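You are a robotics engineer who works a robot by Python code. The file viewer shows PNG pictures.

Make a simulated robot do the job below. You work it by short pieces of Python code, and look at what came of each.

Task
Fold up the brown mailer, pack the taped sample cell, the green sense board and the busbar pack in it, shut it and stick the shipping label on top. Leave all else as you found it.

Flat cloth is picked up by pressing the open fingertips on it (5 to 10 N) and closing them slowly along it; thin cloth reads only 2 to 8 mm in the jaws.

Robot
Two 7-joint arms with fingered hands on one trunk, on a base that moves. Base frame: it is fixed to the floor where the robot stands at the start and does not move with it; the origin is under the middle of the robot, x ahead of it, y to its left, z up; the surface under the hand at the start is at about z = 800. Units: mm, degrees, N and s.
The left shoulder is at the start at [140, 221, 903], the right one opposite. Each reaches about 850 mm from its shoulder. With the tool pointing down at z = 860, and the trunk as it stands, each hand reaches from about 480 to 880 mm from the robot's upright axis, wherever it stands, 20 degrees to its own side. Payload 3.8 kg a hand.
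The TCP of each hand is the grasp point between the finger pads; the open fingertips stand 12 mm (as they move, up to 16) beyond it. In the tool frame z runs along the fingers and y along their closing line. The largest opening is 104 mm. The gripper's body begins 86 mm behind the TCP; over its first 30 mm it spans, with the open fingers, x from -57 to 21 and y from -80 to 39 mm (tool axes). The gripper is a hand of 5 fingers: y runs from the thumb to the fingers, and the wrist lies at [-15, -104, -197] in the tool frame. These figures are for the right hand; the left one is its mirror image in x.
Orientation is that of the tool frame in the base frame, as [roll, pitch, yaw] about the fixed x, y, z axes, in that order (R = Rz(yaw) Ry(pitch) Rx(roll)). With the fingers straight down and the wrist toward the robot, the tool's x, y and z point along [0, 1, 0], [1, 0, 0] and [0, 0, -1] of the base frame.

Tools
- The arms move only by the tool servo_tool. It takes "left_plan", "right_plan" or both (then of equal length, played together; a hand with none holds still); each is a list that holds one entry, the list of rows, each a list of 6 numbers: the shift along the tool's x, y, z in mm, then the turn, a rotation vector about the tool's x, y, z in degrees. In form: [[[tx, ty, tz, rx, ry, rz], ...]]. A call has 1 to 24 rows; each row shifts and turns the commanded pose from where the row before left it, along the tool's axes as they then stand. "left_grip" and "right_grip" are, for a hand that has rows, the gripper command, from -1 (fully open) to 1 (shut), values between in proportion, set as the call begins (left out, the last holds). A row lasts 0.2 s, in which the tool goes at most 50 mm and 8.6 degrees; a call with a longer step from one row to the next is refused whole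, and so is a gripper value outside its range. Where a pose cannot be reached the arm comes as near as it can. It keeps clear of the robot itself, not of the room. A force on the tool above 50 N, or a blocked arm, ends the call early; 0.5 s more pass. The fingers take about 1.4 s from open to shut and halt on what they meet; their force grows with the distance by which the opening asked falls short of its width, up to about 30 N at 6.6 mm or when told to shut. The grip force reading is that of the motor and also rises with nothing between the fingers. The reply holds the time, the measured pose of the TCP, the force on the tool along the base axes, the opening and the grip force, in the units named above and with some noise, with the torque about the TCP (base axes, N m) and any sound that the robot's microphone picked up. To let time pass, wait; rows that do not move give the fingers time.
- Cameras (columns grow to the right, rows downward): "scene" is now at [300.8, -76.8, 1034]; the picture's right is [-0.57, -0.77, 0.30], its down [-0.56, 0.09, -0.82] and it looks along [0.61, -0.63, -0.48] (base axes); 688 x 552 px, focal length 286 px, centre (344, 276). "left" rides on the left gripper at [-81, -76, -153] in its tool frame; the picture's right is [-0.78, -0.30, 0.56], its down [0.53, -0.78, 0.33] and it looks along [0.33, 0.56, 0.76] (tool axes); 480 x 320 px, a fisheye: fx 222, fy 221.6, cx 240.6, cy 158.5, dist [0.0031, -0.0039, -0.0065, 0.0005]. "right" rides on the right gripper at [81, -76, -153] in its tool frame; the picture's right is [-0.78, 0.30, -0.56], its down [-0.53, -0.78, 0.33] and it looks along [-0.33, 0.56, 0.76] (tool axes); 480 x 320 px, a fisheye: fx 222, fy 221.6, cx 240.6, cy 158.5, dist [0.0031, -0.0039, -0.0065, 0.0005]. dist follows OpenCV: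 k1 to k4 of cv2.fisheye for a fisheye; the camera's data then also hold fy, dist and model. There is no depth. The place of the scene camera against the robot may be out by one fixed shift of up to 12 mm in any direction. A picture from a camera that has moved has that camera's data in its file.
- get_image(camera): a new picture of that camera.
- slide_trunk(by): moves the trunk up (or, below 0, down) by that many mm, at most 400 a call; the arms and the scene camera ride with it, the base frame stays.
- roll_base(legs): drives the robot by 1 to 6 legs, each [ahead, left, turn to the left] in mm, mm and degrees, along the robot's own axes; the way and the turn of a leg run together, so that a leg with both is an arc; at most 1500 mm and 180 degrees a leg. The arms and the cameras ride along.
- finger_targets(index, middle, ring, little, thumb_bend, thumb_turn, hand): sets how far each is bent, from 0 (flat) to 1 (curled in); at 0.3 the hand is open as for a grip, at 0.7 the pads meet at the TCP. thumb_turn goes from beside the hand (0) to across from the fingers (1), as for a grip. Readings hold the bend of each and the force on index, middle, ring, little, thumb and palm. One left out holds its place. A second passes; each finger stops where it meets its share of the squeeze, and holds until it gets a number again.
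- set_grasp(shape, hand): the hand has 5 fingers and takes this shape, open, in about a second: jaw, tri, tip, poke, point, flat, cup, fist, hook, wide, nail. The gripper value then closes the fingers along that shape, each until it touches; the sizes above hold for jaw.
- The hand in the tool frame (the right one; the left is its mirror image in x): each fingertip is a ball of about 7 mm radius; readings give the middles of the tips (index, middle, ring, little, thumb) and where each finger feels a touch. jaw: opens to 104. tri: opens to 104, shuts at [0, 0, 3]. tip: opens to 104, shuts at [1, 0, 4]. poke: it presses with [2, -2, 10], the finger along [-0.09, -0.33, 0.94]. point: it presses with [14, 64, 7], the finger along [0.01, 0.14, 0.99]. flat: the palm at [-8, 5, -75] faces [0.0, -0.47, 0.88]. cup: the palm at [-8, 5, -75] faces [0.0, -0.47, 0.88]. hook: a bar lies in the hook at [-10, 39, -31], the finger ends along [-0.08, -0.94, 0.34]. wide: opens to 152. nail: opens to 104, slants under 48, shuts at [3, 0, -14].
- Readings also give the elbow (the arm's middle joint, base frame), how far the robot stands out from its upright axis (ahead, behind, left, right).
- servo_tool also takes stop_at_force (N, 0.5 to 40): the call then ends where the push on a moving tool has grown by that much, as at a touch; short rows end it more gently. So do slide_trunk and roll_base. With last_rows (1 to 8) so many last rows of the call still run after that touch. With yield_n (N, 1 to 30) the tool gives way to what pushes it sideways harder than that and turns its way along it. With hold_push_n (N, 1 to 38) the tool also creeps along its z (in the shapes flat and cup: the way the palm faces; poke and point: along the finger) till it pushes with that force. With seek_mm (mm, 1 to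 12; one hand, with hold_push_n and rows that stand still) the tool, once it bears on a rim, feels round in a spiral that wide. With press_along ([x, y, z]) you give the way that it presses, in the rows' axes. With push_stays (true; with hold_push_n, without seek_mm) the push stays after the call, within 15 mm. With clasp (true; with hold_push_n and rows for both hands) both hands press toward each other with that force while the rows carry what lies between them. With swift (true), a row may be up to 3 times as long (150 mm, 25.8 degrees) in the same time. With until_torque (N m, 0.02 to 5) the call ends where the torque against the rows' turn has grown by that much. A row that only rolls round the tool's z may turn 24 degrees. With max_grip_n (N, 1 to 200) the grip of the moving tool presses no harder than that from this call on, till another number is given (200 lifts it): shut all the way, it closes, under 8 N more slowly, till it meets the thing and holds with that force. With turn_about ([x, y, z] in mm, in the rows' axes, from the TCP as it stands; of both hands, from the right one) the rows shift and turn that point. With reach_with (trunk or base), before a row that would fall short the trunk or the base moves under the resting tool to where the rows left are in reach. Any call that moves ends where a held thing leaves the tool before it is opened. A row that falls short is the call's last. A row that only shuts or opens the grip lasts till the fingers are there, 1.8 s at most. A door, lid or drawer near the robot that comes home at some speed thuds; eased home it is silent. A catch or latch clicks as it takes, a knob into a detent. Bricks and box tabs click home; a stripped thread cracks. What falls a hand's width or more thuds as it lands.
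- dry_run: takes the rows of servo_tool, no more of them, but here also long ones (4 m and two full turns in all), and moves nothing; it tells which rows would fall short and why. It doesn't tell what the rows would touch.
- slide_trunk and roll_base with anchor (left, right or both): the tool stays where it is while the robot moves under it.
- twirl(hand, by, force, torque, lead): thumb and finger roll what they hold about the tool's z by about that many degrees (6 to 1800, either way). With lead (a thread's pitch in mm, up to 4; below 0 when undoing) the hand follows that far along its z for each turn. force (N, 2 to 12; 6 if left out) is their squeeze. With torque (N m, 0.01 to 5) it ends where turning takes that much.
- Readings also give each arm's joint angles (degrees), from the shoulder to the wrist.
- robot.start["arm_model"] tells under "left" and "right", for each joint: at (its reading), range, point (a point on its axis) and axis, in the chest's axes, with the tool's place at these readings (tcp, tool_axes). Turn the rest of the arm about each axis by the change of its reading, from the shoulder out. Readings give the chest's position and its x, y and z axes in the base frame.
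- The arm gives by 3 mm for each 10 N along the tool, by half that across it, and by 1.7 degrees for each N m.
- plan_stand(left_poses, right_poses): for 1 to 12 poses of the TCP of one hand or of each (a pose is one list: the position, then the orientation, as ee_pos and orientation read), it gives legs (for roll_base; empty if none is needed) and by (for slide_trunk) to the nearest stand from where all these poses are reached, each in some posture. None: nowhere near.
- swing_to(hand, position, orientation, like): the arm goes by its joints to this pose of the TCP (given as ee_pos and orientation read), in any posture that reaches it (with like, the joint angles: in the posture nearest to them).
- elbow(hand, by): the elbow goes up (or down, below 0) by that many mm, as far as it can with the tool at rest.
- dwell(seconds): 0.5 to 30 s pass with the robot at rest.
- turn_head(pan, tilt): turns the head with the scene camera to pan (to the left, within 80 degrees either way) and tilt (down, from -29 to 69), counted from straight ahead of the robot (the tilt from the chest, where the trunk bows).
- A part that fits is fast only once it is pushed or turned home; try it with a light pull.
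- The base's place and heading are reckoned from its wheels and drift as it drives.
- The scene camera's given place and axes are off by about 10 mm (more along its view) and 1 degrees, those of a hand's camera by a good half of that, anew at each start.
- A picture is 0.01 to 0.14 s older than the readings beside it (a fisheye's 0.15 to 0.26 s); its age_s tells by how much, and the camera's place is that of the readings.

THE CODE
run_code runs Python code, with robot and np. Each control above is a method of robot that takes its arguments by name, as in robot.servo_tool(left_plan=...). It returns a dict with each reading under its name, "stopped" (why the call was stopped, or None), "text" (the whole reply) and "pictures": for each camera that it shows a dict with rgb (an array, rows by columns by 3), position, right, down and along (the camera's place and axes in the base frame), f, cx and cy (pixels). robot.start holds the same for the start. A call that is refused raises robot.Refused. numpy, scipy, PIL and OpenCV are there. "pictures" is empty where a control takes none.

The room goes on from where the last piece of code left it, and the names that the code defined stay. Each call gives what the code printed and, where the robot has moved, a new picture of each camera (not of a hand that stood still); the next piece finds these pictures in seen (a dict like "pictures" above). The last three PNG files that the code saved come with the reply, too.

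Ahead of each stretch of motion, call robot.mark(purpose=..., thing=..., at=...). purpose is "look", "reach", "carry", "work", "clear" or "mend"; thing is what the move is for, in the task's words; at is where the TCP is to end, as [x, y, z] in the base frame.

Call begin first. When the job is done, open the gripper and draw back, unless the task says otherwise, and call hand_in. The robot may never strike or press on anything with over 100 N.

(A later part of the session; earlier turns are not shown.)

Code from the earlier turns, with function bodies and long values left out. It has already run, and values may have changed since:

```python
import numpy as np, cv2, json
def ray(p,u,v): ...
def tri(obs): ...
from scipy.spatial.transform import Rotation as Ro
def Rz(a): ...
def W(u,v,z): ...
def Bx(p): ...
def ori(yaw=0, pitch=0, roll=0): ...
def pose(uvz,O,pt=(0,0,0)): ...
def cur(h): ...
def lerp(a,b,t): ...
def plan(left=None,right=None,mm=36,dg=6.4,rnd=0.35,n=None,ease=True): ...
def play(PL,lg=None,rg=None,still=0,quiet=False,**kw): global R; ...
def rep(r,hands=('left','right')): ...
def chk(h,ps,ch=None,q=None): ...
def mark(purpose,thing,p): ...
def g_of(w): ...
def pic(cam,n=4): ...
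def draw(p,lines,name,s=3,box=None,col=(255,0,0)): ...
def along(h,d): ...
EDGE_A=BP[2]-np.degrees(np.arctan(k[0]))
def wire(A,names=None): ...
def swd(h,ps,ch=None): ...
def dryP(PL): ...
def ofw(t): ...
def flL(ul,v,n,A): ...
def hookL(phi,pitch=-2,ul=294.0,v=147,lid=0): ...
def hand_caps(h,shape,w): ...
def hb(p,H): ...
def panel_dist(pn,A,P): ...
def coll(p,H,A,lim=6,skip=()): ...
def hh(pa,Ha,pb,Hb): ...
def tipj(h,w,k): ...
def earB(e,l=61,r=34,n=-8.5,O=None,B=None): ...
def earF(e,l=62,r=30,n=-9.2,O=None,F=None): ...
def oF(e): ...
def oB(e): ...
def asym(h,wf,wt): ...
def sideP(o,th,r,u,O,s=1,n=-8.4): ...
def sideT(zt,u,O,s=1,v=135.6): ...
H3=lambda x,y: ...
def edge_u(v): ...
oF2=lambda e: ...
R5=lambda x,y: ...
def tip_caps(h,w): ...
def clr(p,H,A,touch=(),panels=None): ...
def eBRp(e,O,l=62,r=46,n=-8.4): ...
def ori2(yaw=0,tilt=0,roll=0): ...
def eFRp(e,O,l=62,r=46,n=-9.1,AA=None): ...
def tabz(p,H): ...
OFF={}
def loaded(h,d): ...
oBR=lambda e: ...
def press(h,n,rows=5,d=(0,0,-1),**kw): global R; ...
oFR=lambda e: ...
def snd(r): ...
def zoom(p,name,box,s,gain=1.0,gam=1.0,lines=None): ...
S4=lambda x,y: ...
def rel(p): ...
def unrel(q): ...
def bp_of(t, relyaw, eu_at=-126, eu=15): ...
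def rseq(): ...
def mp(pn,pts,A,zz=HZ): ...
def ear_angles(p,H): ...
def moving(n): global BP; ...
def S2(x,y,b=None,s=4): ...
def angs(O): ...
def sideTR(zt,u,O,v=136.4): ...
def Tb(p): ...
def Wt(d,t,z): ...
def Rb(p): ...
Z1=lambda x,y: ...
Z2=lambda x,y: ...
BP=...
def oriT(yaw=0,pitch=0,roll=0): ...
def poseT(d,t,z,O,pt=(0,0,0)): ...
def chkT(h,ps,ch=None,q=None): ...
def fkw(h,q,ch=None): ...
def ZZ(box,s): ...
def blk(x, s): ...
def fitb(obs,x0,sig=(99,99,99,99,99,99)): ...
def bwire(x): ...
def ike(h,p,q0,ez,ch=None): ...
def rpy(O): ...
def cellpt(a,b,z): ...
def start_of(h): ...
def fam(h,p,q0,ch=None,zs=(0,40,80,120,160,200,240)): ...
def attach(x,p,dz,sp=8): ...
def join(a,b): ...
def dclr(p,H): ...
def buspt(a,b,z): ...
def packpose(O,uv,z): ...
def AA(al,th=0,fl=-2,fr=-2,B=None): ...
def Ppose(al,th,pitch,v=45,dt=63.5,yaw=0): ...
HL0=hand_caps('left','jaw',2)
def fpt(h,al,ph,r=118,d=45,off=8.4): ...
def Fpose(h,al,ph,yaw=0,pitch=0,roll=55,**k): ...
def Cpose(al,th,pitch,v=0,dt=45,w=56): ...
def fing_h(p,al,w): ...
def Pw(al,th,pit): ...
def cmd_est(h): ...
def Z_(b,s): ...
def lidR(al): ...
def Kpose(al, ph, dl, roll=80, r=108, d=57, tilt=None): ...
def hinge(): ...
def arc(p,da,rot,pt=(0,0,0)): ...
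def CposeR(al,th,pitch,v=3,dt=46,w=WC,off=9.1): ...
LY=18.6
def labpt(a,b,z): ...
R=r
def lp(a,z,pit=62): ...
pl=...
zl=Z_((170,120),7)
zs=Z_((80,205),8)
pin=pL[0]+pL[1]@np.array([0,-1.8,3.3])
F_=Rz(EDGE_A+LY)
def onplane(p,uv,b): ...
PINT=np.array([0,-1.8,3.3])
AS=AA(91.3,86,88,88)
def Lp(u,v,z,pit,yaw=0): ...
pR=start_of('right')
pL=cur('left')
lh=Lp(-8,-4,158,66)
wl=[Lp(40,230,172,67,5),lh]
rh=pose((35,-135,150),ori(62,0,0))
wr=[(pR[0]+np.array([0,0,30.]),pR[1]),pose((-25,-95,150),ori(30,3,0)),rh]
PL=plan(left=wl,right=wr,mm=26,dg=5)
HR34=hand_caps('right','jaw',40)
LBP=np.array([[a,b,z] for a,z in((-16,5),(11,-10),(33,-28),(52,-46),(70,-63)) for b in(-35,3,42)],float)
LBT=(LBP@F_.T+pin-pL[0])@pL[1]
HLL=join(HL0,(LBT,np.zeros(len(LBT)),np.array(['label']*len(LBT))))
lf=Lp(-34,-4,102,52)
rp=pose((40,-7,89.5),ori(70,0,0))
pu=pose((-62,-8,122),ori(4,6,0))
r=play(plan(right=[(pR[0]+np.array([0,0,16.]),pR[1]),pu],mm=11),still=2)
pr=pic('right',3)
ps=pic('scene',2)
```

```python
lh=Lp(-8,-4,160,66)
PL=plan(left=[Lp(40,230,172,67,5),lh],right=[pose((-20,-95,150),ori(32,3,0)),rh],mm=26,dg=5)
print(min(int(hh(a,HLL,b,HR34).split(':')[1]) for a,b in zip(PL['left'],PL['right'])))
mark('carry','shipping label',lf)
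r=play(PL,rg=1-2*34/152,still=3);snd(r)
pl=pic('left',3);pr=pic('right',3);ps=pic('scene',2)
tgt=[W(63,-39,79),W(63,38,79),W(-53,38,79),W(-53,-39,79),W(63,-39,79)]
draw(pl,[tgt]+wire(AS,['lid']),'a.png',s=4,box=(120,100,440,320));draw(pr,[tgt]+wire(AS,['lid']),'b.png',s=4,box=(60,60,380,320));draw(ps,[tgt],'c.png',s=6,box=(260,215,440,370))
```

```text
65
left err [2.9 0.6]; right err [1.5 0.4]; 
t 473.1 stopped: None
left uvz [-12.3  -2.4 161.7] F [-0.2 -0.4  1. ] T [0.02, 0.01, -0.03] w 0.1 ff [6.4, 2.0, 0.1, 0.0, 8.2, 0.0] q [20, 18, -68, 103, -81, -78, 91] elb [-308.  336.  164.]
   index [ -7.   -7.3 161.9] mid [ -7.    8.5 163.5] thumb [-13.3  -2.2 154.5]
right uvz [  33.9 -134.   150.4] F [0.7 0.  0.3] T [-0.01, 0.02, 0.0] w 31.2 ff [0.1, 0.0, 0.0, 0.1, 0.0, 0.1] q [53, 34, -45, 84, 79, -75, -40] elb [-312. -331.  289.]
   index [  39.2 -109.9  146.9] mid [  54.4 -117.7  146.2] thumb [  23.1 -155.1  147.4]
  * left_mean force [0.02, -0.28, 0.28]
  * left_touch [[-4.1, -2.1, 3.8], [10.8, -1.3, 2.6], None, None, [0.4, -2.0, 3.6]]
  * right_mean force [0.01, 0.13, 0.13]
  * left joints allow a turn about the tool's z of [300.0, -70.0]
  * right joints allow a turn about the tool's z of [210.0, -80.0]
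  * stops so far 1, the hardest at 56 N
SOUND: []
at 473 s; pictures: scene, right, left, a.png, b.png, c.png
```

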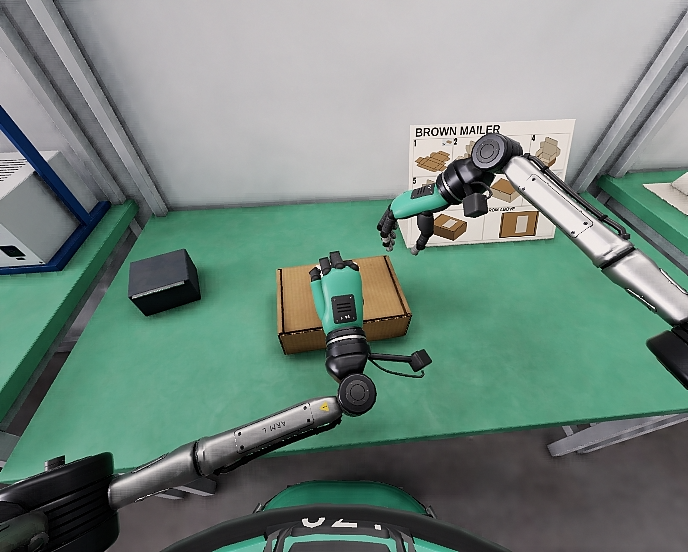

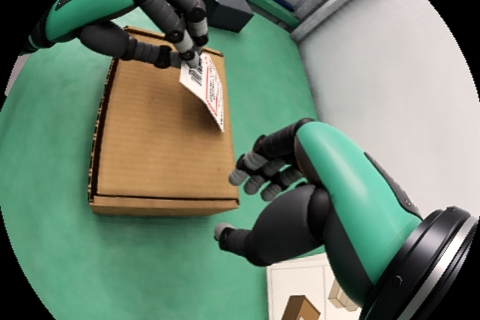

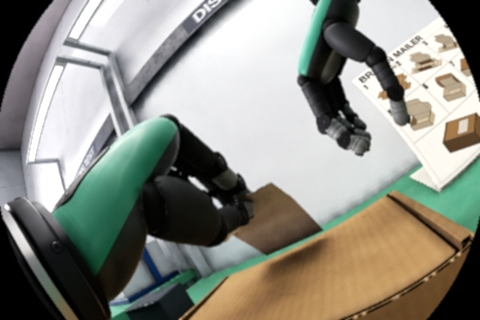

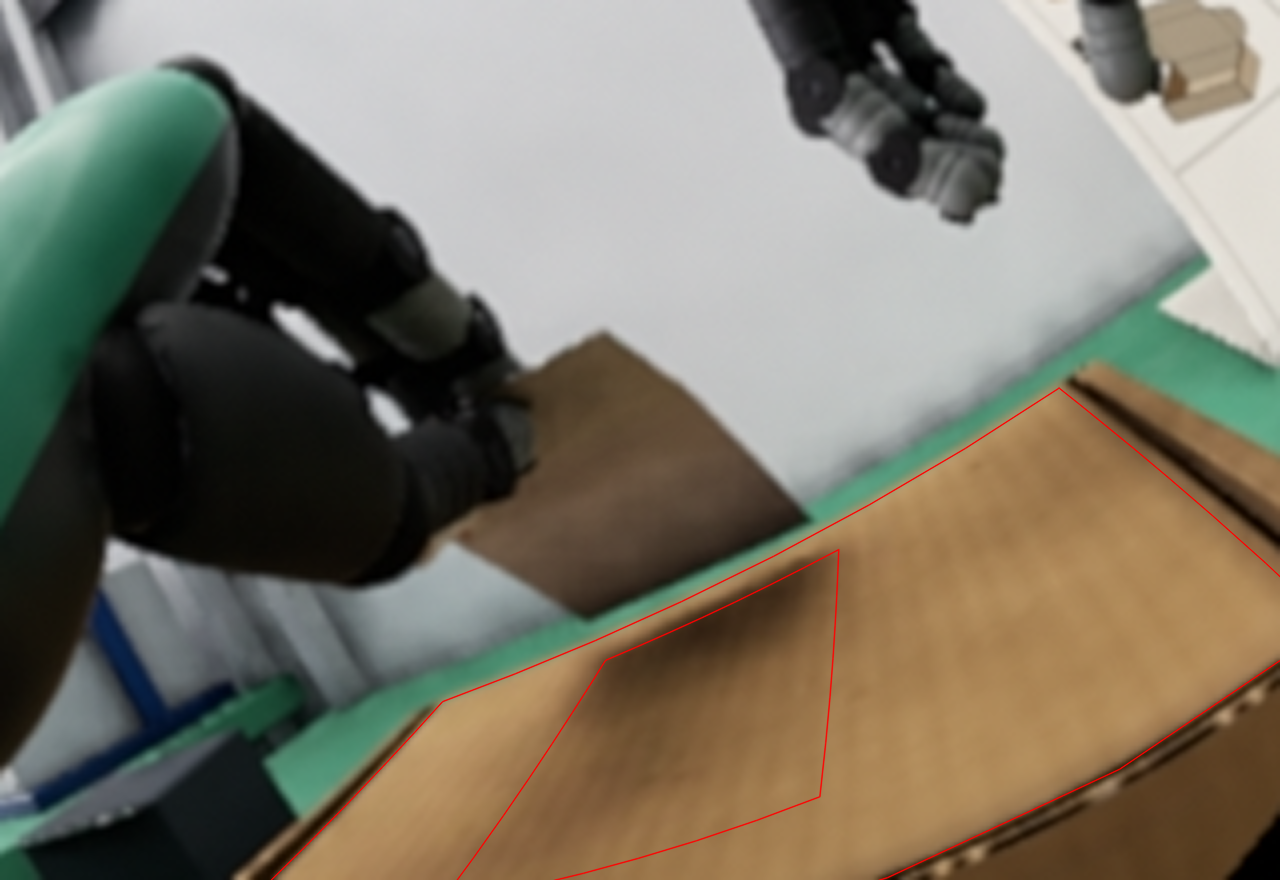

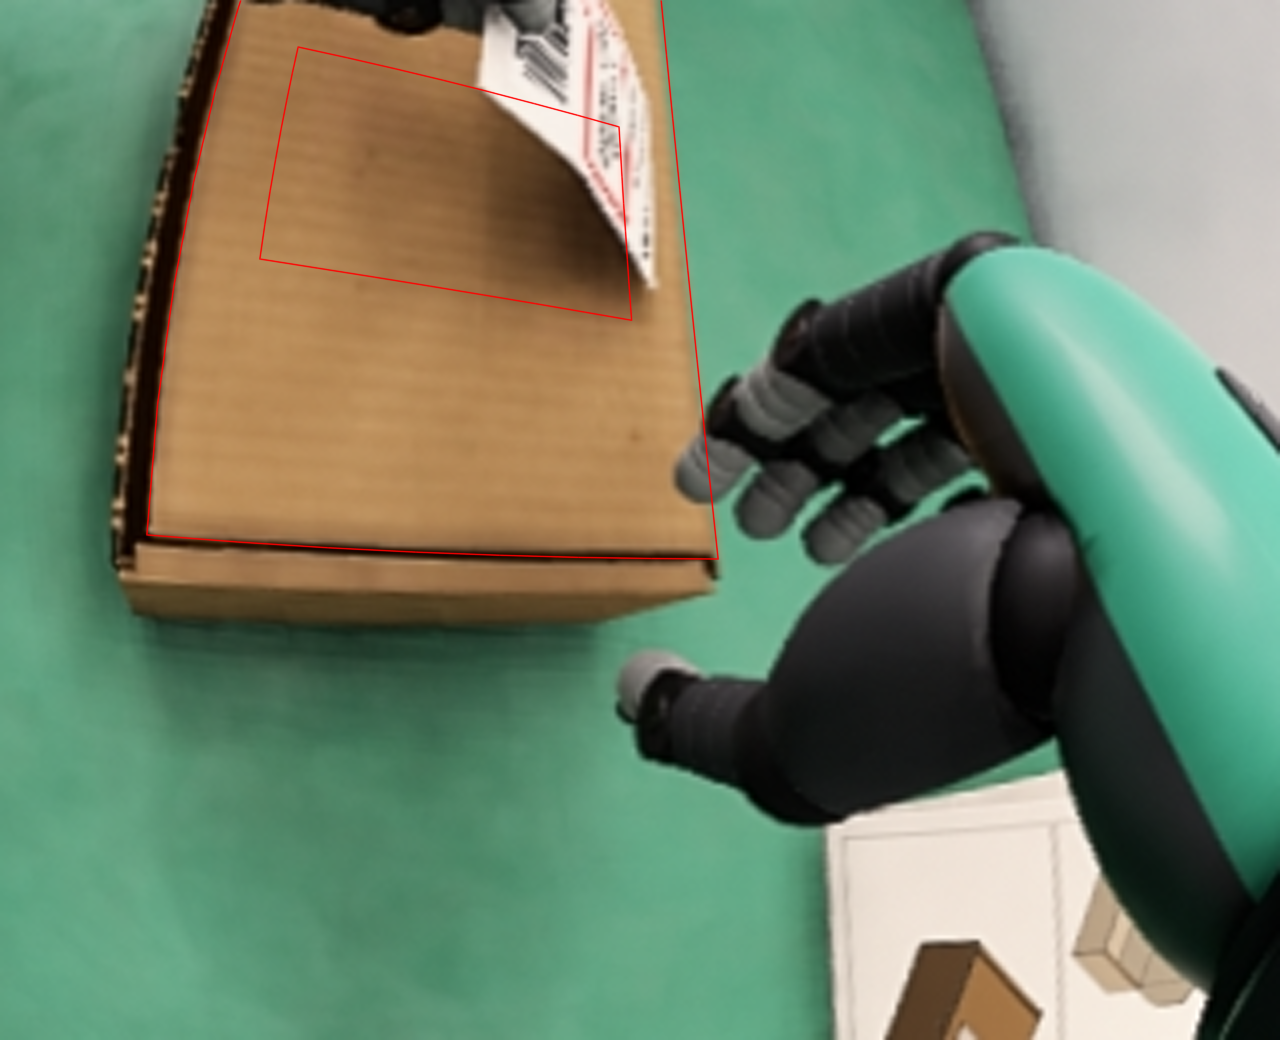

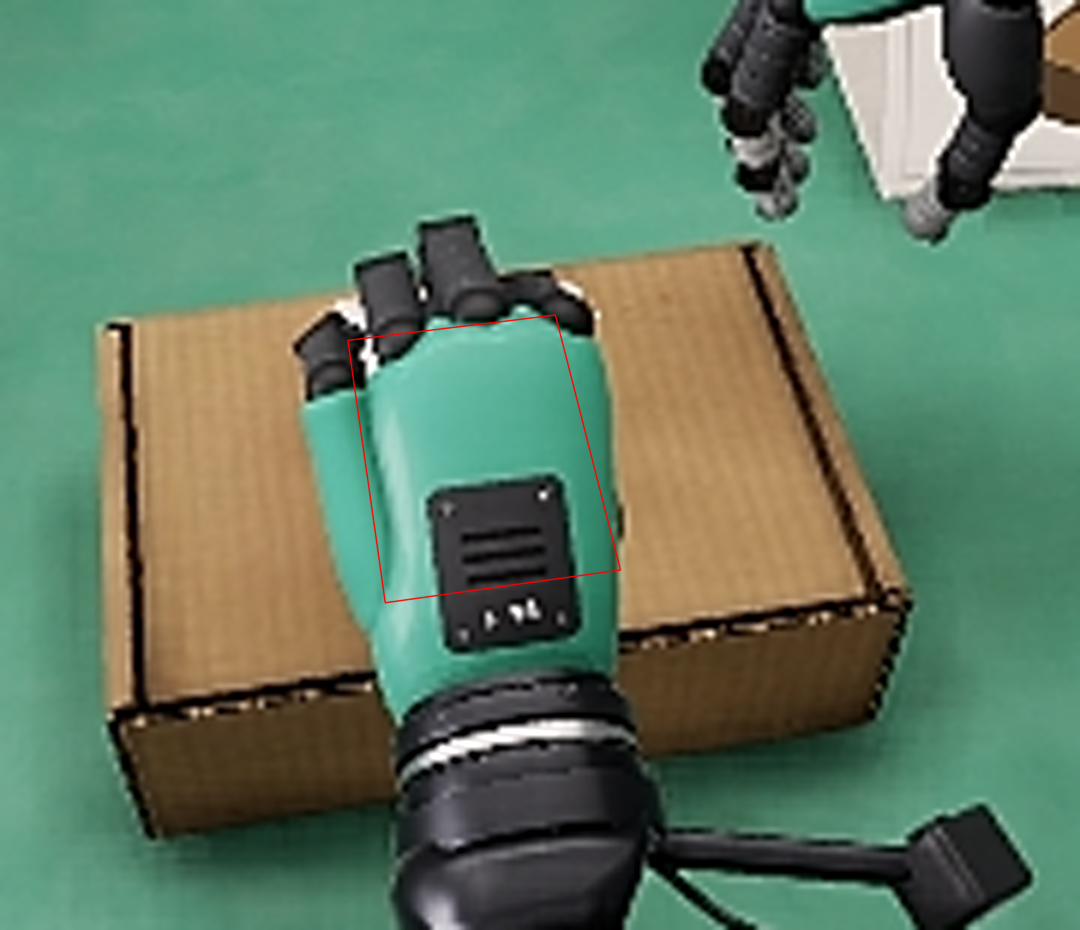

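```python
zl=Z_((120,100),4);zr=Z_((60,60),4)
for nm,a,b in(('RR',(810,519),(654,289)),('FR',(604,331),(478,86)),('RL',(587,618),(651,103)),('kink',(682,385),(571,165))):
    X_,e=tri([(pl,*zl(*a)),(pr,*zr(*b))]);print(nm,Bx(X_).round(1),e)
pL=cur('left');print(Bx(pL[0]+pL[1]@PINT),angs(pL[1]))
zoom(pr,'b.png',(150,20,260,150),9)
```

```text
RR [ 64.4 -35.   91. ] [array([-1.2, -0.1]), array([-0.2,  1. ])]
FR [-19.6 -36.6 161.6] [array([-1.1, -0.2]), array([-0.1,  1. ])]
RL [68.2 39.2 92.9] [array([-0.8, -0.2]), array([-0.1,  0.7])]
kink [ 10.6 -36.9 144.1] [array([-0.5, -0.1]), array([-0.1,  0.4])]
[ -9.95  -2.35 158.73] [-0.32 66.4   0.3 ]
at 473 s; pictures: b.png
```

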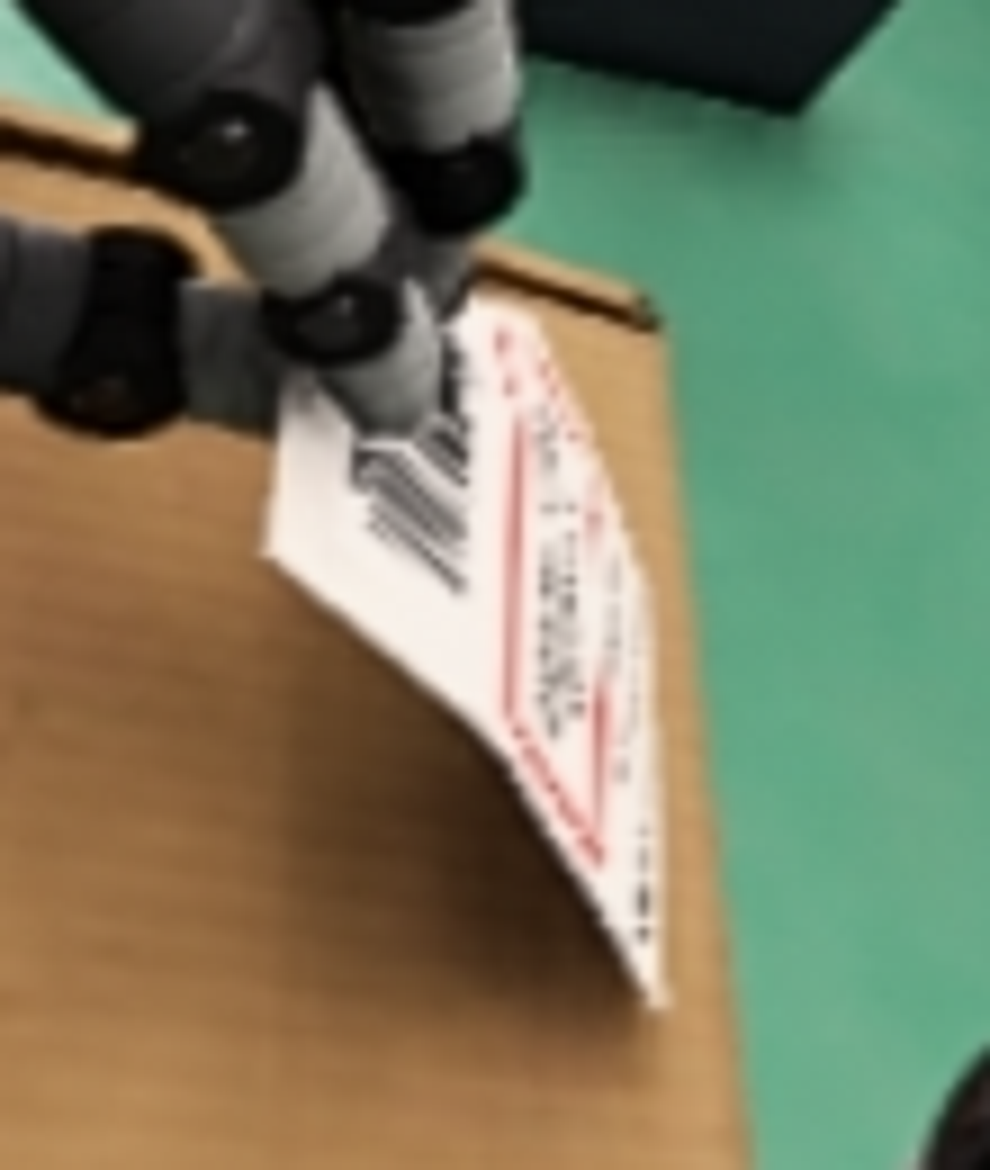

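```python
ws=[Lp(-13,-10,148,66),Lp(-21,-10,136,65),Lp(-27,-10,125,63),Lp(-32.5,-10,112,59),Lp(-33,-10,101.5,54)]
print(coll(ws[-1],HL0,AS,lim=14))
mark('carry','shipping label',ws[-1])
r=play(plan(left=ws,mm=9,dg=3),still=2);snd(r)
pl=pic('left',3);pr=pic('right',3)
tgt=[W(63,-44,80),W(63,32,80),W(-49,32,78),W(-49,-44,78),W(63,-44,80)]
draw(pl,[tgt]+wire(AS,['lid']),'a.png',s=5,box=(160,110,420,300));draw(pr,[tgt],'b.png',s=8,box=(90,30,250,170))
```

```text
F-thumb:11 lid-thumb:9 lid-thumbT:10 tuck-thumb:13
left err [1.7 0.4]; 
t 475.4 stopped: None
left uvz [-34.5 -10.5 106.5] F [-1.2  1.3  2.9] T [0.02, -0.01, -0.02] w 0.1 ff [6.5, 2.0, 1.4, 0.0, 8.5, 0.0] q [15, 16, -67, 102, -74, -78, 88] elb [-331.  323.  151.]
   index [-29.2 -15.4 105.6] mid [-29.1   0.4 107.1] thumb [-37.3 -10.3  98.9]
  * left_mean force [-1.1, 1.42, 1.62]
  * left_touch [[-4.7, -2.4, 2.8], [10.9, -2.1, 2.9], [24.6, -4.1, -1.6], None, [-0.2, -1.9, 2.7]]
  * right_mean force [-0.07, -0.16, 0.43]
  * left joints allow a turn about the tool's z of [320.0, -60.0]
  * stops so far 1, the hardest at 56 N
SOUND: []
at 475 s; pictures: scene, left, a.png, b.png
```

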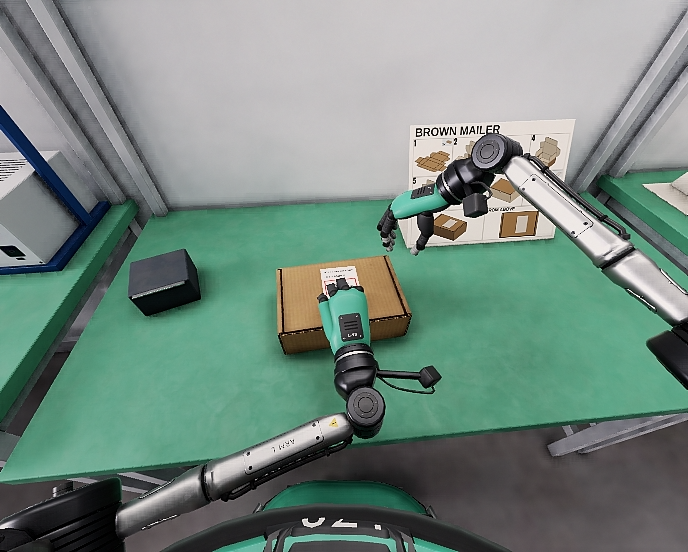

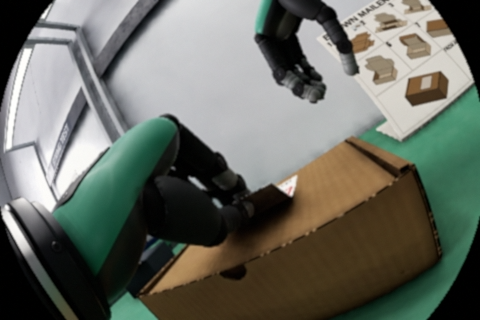

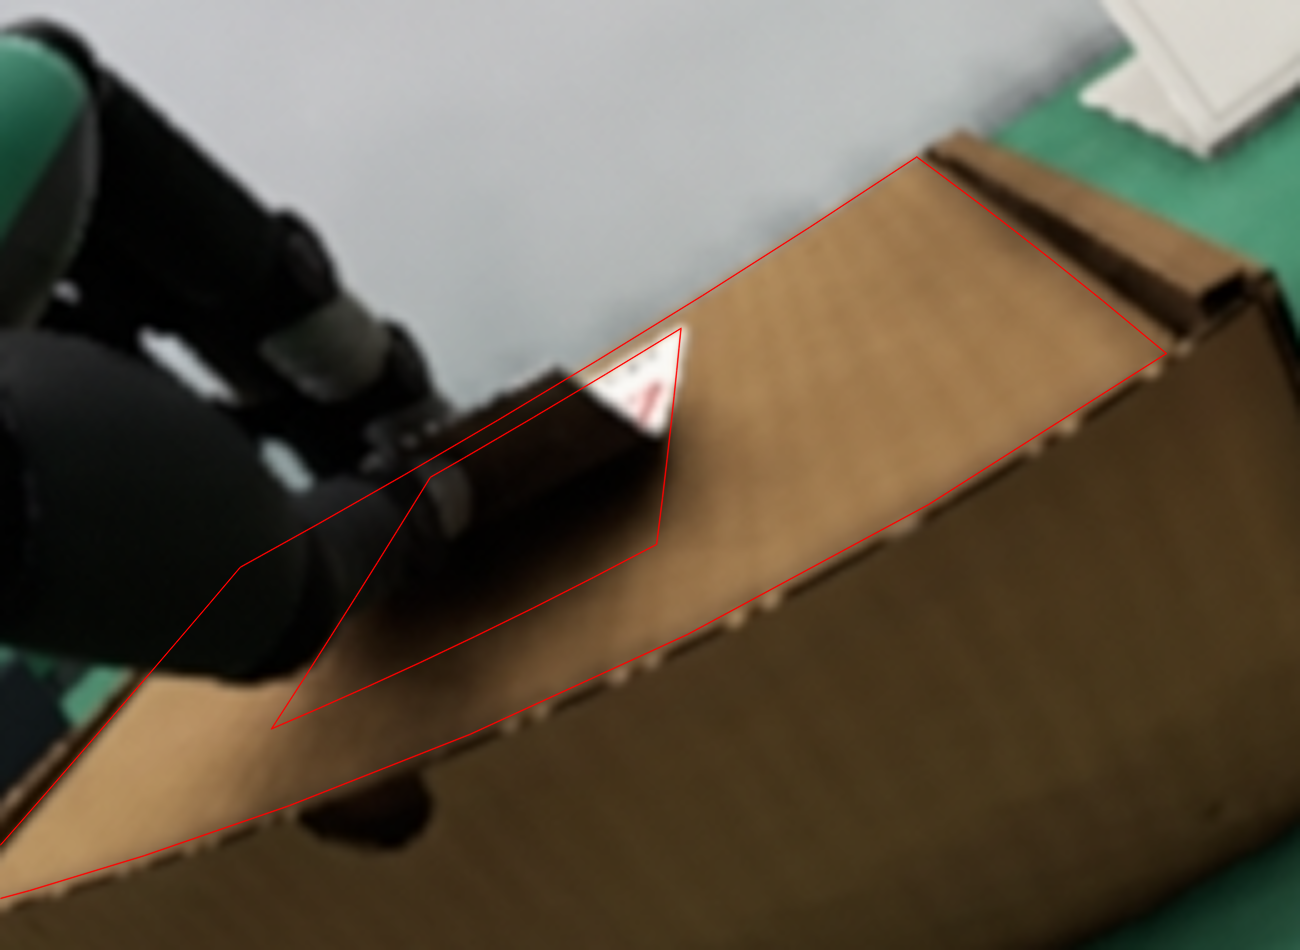

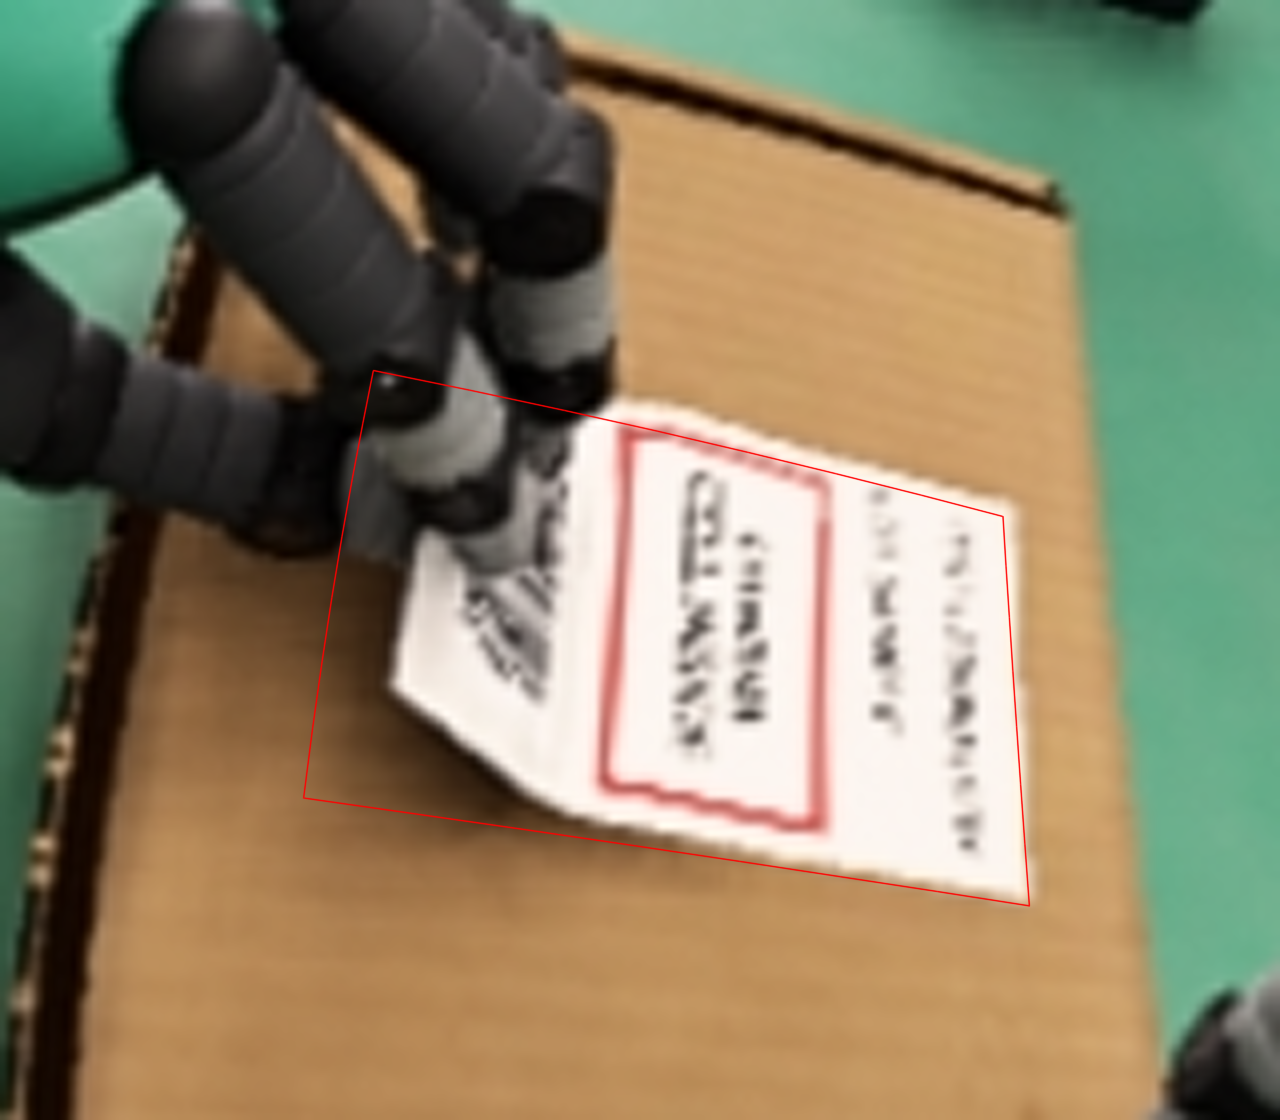

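```python
OR_=ori(70,0,0);pL=cur('left')
ph=pose((38,-12,112),OR_);pp=pose((38,-6,96),OR_)
PL=plan(right=[pose((38,-40,132),OR_),pp],mm=24,dg=4)
print([hh(pL,HL0,p,HR34) for p in PL['right']])
mark('work','shipping label: press it on',pose((38,-6,90),OR_))
r=play(PL,quiet=True)
r=play(plan(right=[pose((38,-6,86),OR_)],mm=3,ease=False),stop_at_force=2.5,quiet=True);print(Bx(cur('right')[0]),r['stopped'])
r=press('right',7,rows=5);snd(r)
pr=pic('right',2);zoom(pr,'b.png',(120,80,340,280),6)
```

```text
['index/indexT:89', 'index/indexT:76', 'index/indexT:63', 'index/indexT:56', 'indexT/thumbT:52', 'indexT/thumbT:46', 'indexT/thumb:40']
[38.43 -6.23 92.6 ] stopped in row 3 (right hand): the force on the tool changed by as much as was asked; the commanded pose now lies on the row's line, as far along as the tool got

t 480.0 stopped: None
right uvz [38.1 -4.1 91.5] F [1.7 1.7 5.5] T [0.1, -0.06, -0.01] w 33.4 ff [0.7, 3.4, 0.1, 0.0, 0.0, 0.1] q [54, 19, -54, 75, 73, -68, -42] elb [-277. -262.  265.]
   index [40.  18.1 88.6] mid [57.  13.7 88.4] thumb [ 31.4 -21.5  89.6]
  * left_mean force [0.46, -0.43, 0.2]
  * left_touch [[-5.5, -2.9, 4.5], [10.8, -2.8, 3.7], [25.1, -6.6, -0.5], None, [-0.1, -3.3, 3.2]]
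  * right_mean force [-0.26, 0.3, 5.53]
  * right_still pressing with 7
  * right_touch [[9.9, 21.1, 11.4], [-13.2, 21.0, 11.2], None, None, None]
  * right joints allow a turn about the tool's z of [150.0, -50.0]
  * stops so far 1, the hardest at 56 N
SOUND: []
at 480 s; pictures: scene, right, b.png
```

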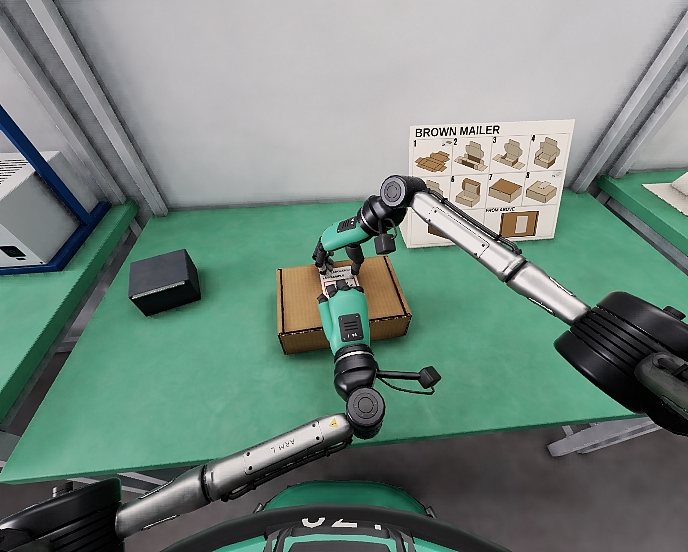

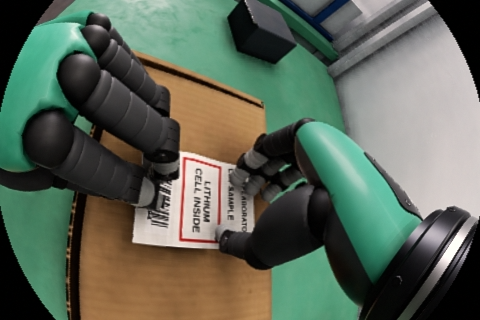

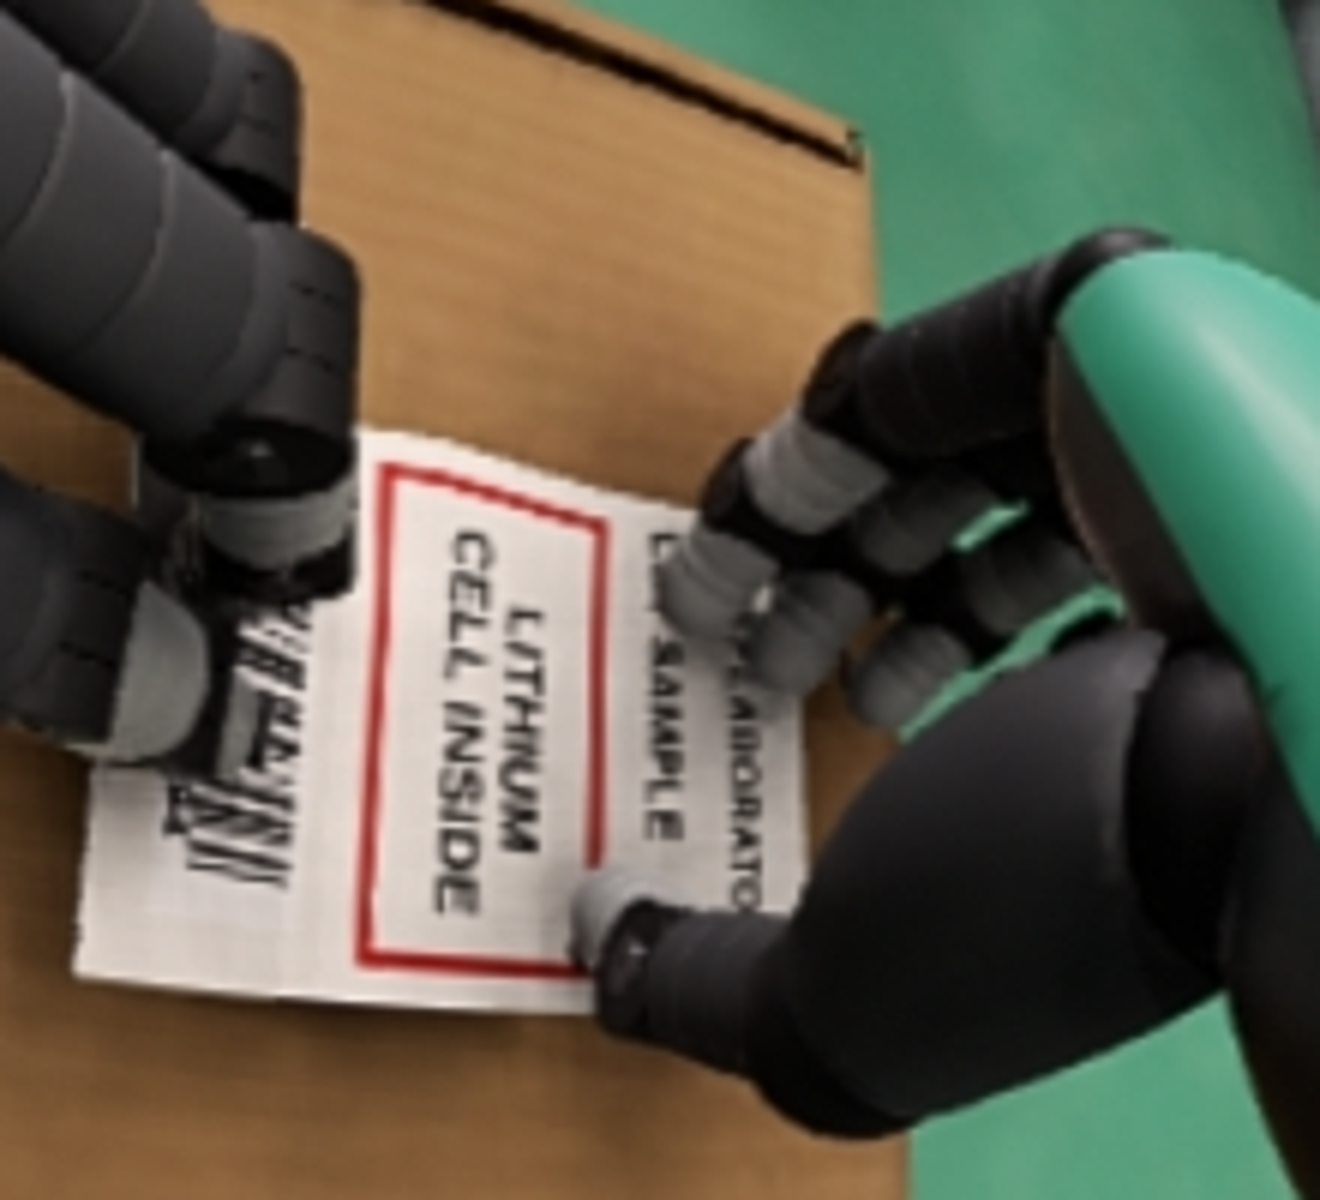

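```python
pL=cur('left');U=Rz(BP[2])
def mv(p,d): return (p[0]+U@np.array(d,float),p[1])
park=pose((-150,190,175),ori(-15,38,0))
rows=[mv(pL,(0,0,.4)),mv(pL,(-1,0,1.2)),mv(pL,(-5,0,2.5)),mv(pL,(-14,0,4)),mv(pL,(-28,0,6)),mv(pL,(-46,3,9))]
OFF['left']=(R,rows[-1]);rest=plan(left=[mv(pL,(-85,40,25)),park],mm=30,dg=5,ease=False)['left'];OFF.pop('left')
PL={'left':rows+rest}
H20=hand_caps('left','jaw',20);pR=cur('right')
print([coll(p,H20,AS,lim=6) for p in PL['left'] if coll(p,H20,AS,lim=6)],min(int(hh(p,H20,pR,HR34).split(':')[1]) for p in PL['left']),swd('left',PL['left']).round())
mark('clear','shipping label',park)
r=play(PL,lg=g_of(20),still=1,max_grip_n=200);rep(r,['right']);snd(r)
pr=pic('right',2);zoom(pr,'b.png',(100,80,340,280),5)
```

```text
['lid-thumbT:5', 'lid-thumbT:6'] 34 [436. 435. 433. 429. 423. 414. 391. 364. 331. 296. 264. 233. 206. 184.]
left err [72.4  9.2]; 
t 483.9 stopped: None
left uvz [-136.9  121.9  154.4] F [ 0.3 -0.8  0.2] T [0.01, -0.01, 0.03] w 19.7 ff [0.0, 0.1, 0.0, 0.0, 0.0, 0.0] q [0, 52, -67, 144, -66, -79, 85] elb [-372.  496.  235.]
   index [-122.6  114.   163.4] mid [-119.7  131.3  163.6] thumb [-148.3  124.4  139.6]
  * left hand out of reach, approached as far as the arm can row 12 (row 12: joint 4 at its end (1 is at the shoulder); short by 15.0 mm and 2.0 degrees)
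  * right_still pressing with 7
  * right_touch [None, [-12.5, 23.3, 12.0], None, None, None]
  * left joints allow a turn about the tool's z of [0.0, -100.0]
  * stops so far 1, the hardest at 56 N

t 483.9 stopped: None
right uvz [38.4 -5.3 91.5] F [0.3 1.3 7. ] T [0.13, -0.16, -0.01] w 35.4 ff [0.0, 6.9, 0.1, 0.1, 0.0, 0.0] q [54, 19, -54, 75, 72, -68, -42] elb [-277. -262.  265.]
   index [40.6 18.7 87.7] mid [57.3 14.8 88.2] thumb [ 29.7 -29.5  87.7]
  * left hand out of reach, approached as far as the arm can row 12 (row 12: joint 4 at its end (1 is at the shoulder); short by 15.0 mm and 2.0 degrees)
  * right_still pressing with 7
  * right_touch [None, [-12.5, 23.3, 12.0], None, None, None]
  * left joints allow a turn about the tool's z of [0.0, -100.0]
  * stops so far 1, the hardest at 56 N
SOUND: []
at 484 s; pictures: scene, left, b.png
```

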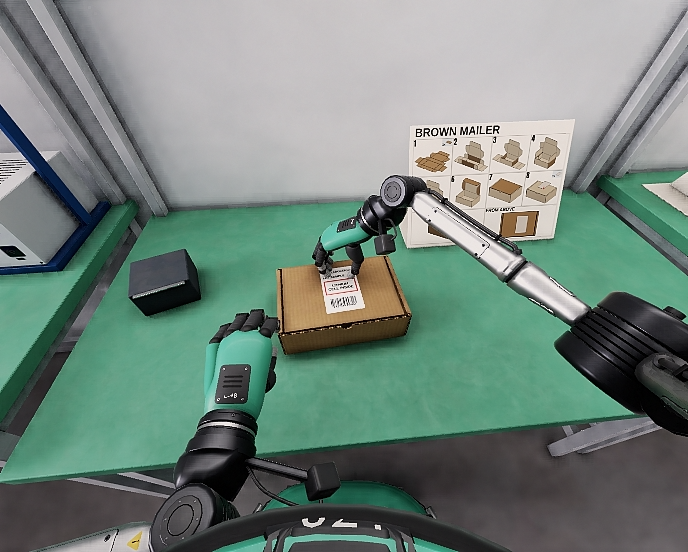

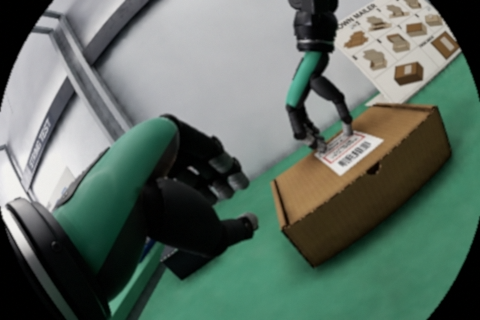

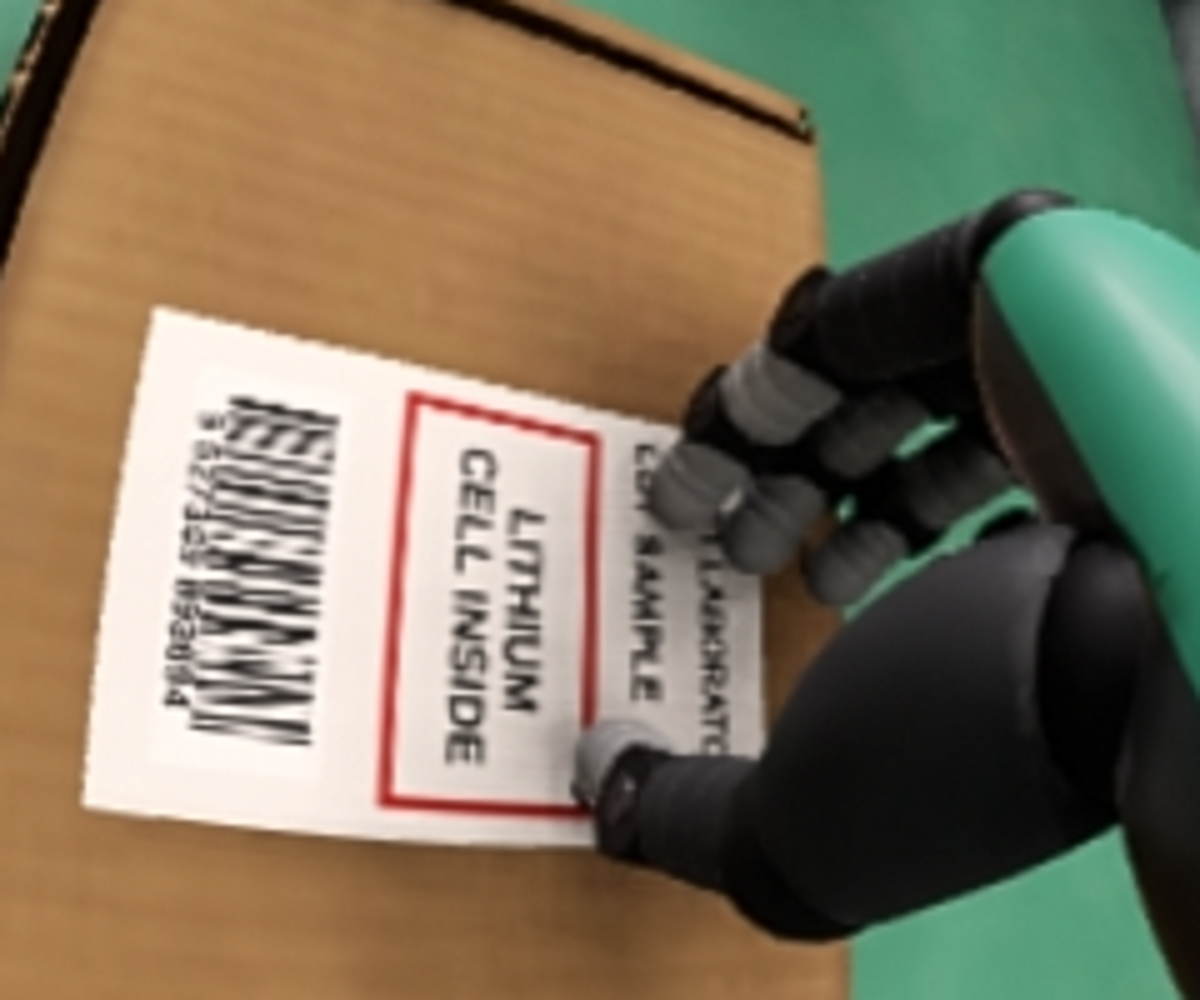

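```python
pR=cur('right');pL=cur('left')
Ot=Ro.from_rotvec(-U[:,1]*np.radians(2.2)).as_matrix()@OR_
z0=Bx(pR[0])[2]
ws=[pose((10,-6,z0-.4),Ot),pose((-45,-7,z0-1.6),Ot),pose((-45,-44,z0-1.6),Ot),pose((38,-44,z0),lerp((pR[0],Ot),(pR[0],OR_),.4)[1])]
PL=plan(right=ws,mm=12,dg=2,rnd=.2,ease=False)
print(min(int(hh(pL,H20,p,HR34).split(':')[1]) for p in PL['right']),len(PL['right']))
if dryP(PL):
    mark('work','shipping label: rub it down',ws[-1])
    r=play(PL,still=2,hold_push_n=6,press_along=along('right',np.array([0,0,-1.])));snd(r)
    pr=pic('right',2);zoom(pr,'b.png',(100,60,340,260),5)
```

```text
107 17
17 rows; every row is in reach
right shoulder-wrist 441 522; 
right err [1.8 0.6]; 
t 488.0 stopped: None
right uvz [ 36.5 -44.7  90.7] F [-1.6 -0.2  5.6] T [0.13, -0.06, 0.03] w 35.9 ff [1.3, 4.9, 0.0, 0.0, 0.0, 0.1] q [52, 23, -52, 77, 75, -69, -46] elb [-288. -282.  268.]
   index [ 38.9 -19.1  87.5] mid [ 55.4 -24.5  87.6] thumb [ 28.1 -69.   86.8]
  * left_mean force [-0.39, -0.28, 0.34]
  * right_mean force [-2.12, 0.26, 6.72]
  * right_touch [[10.2, 25.9, 12.3], [-10.2, 22.6, 11.5], None, None, None]
  * right joints allow a turn about the tool's z of [150.0, -60.0]
  * stops so far 1, the hardest at 56 N
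SOUND: []
at 488 s; pictures: scene, right, b.png
```

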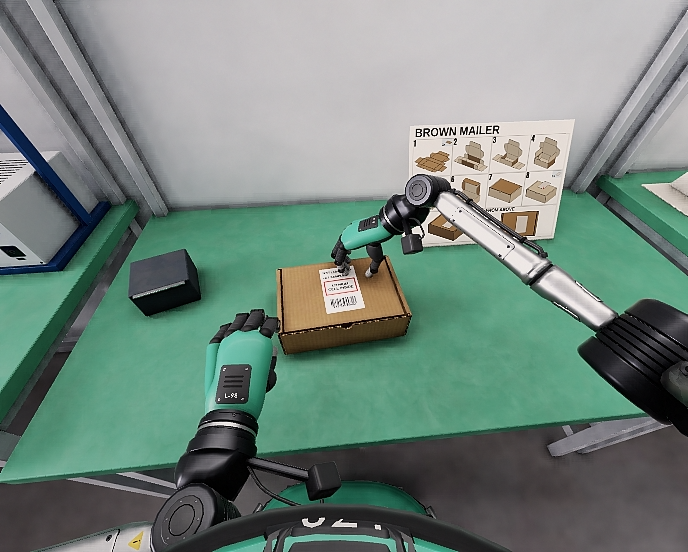

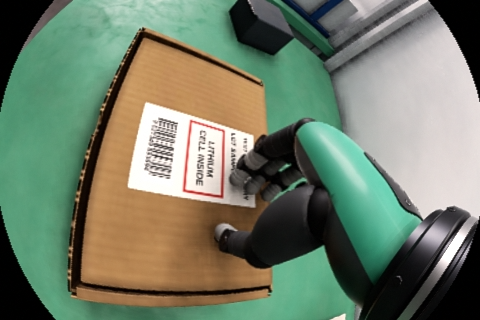

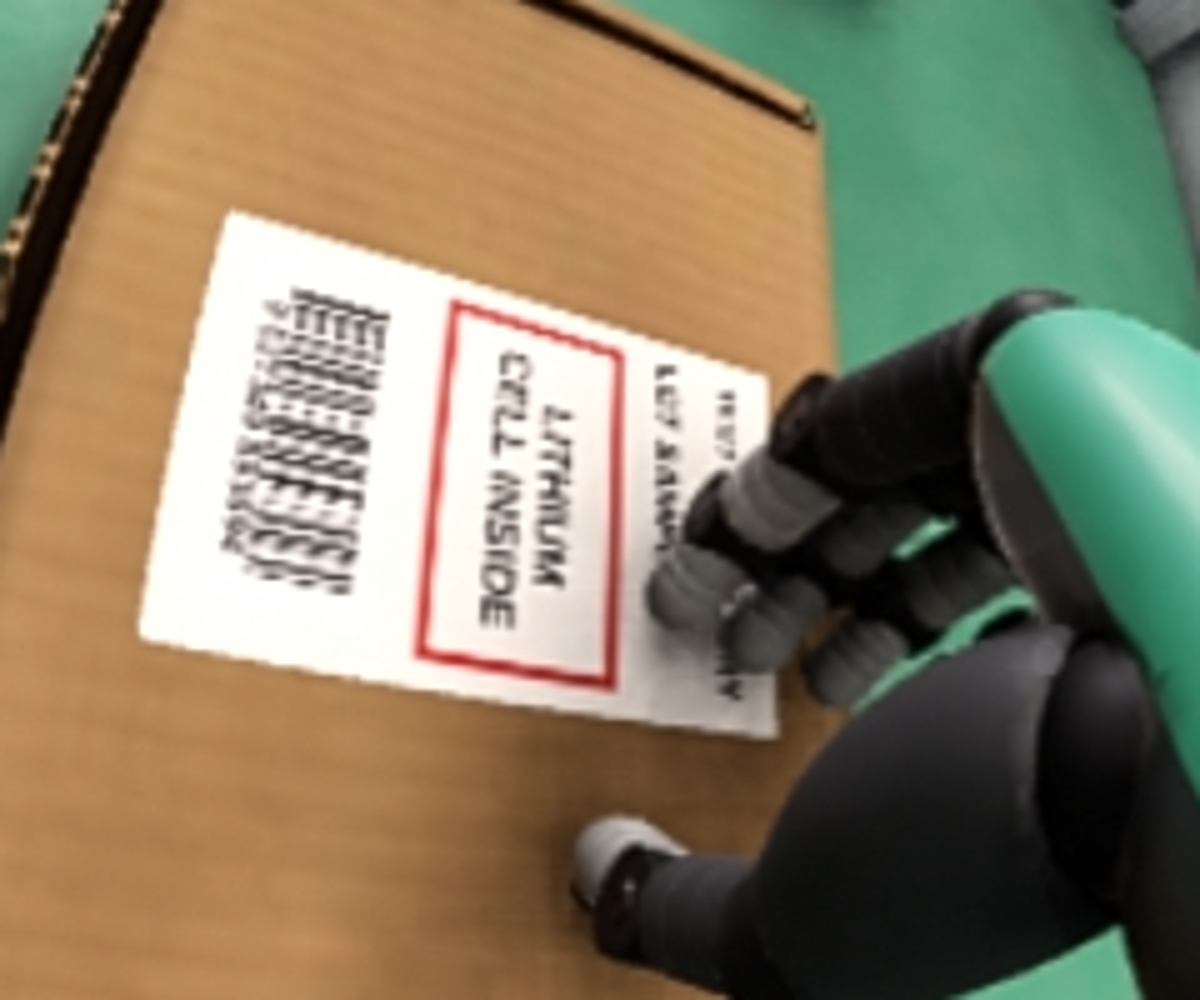

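```python
OFF['right']=(R,cmd_est('right'));pR=start_of('right');pL=cur('left')
rend=pose((-40,-250,235),ori(45,8,0));lend=pose((-70,250,235),ori(-8,36,0))
PL=plan(right=[mv(pR,(0,0,34)),mv(pR,(-12,-50,95)),rend],left=[lend],mm=30,dg=5)
if dryP(PL):
    mark('clear','brown mailer',rend)
    r=play(PL,lg=-1,rg=1-2*104/152,still=3);snd(r)
    pl=pic('left',3);pr=pic('right',3);ps=pic('scene',3)
    zoom(ps,'a.png',(255,230,435,375),7);zoom(pr,'b.png',(0,0,320,260),4);zoom(pl,'c.png',(200,40,480,320),4)
```

```text
10 rows; left hand would fall short: row 1, 2, 3, 4, 5, 6, 7, 8, 9, 10 (row 1: joint 4 at its end (1 is at the shoulder); short by 11.0 mm and 1.0 degrees; the last pose is in reach with the trunk moved by 100.0 mm; with reach_with the robot looks for a place from which the rows are in reach)
left shoulder-wrist 178 243; !! [243. 233. 221. 209. 197. 188. 182. 179. 178. 178.]
right shoulder-wrist 421 519;
at 488 s; pictures: scene
```

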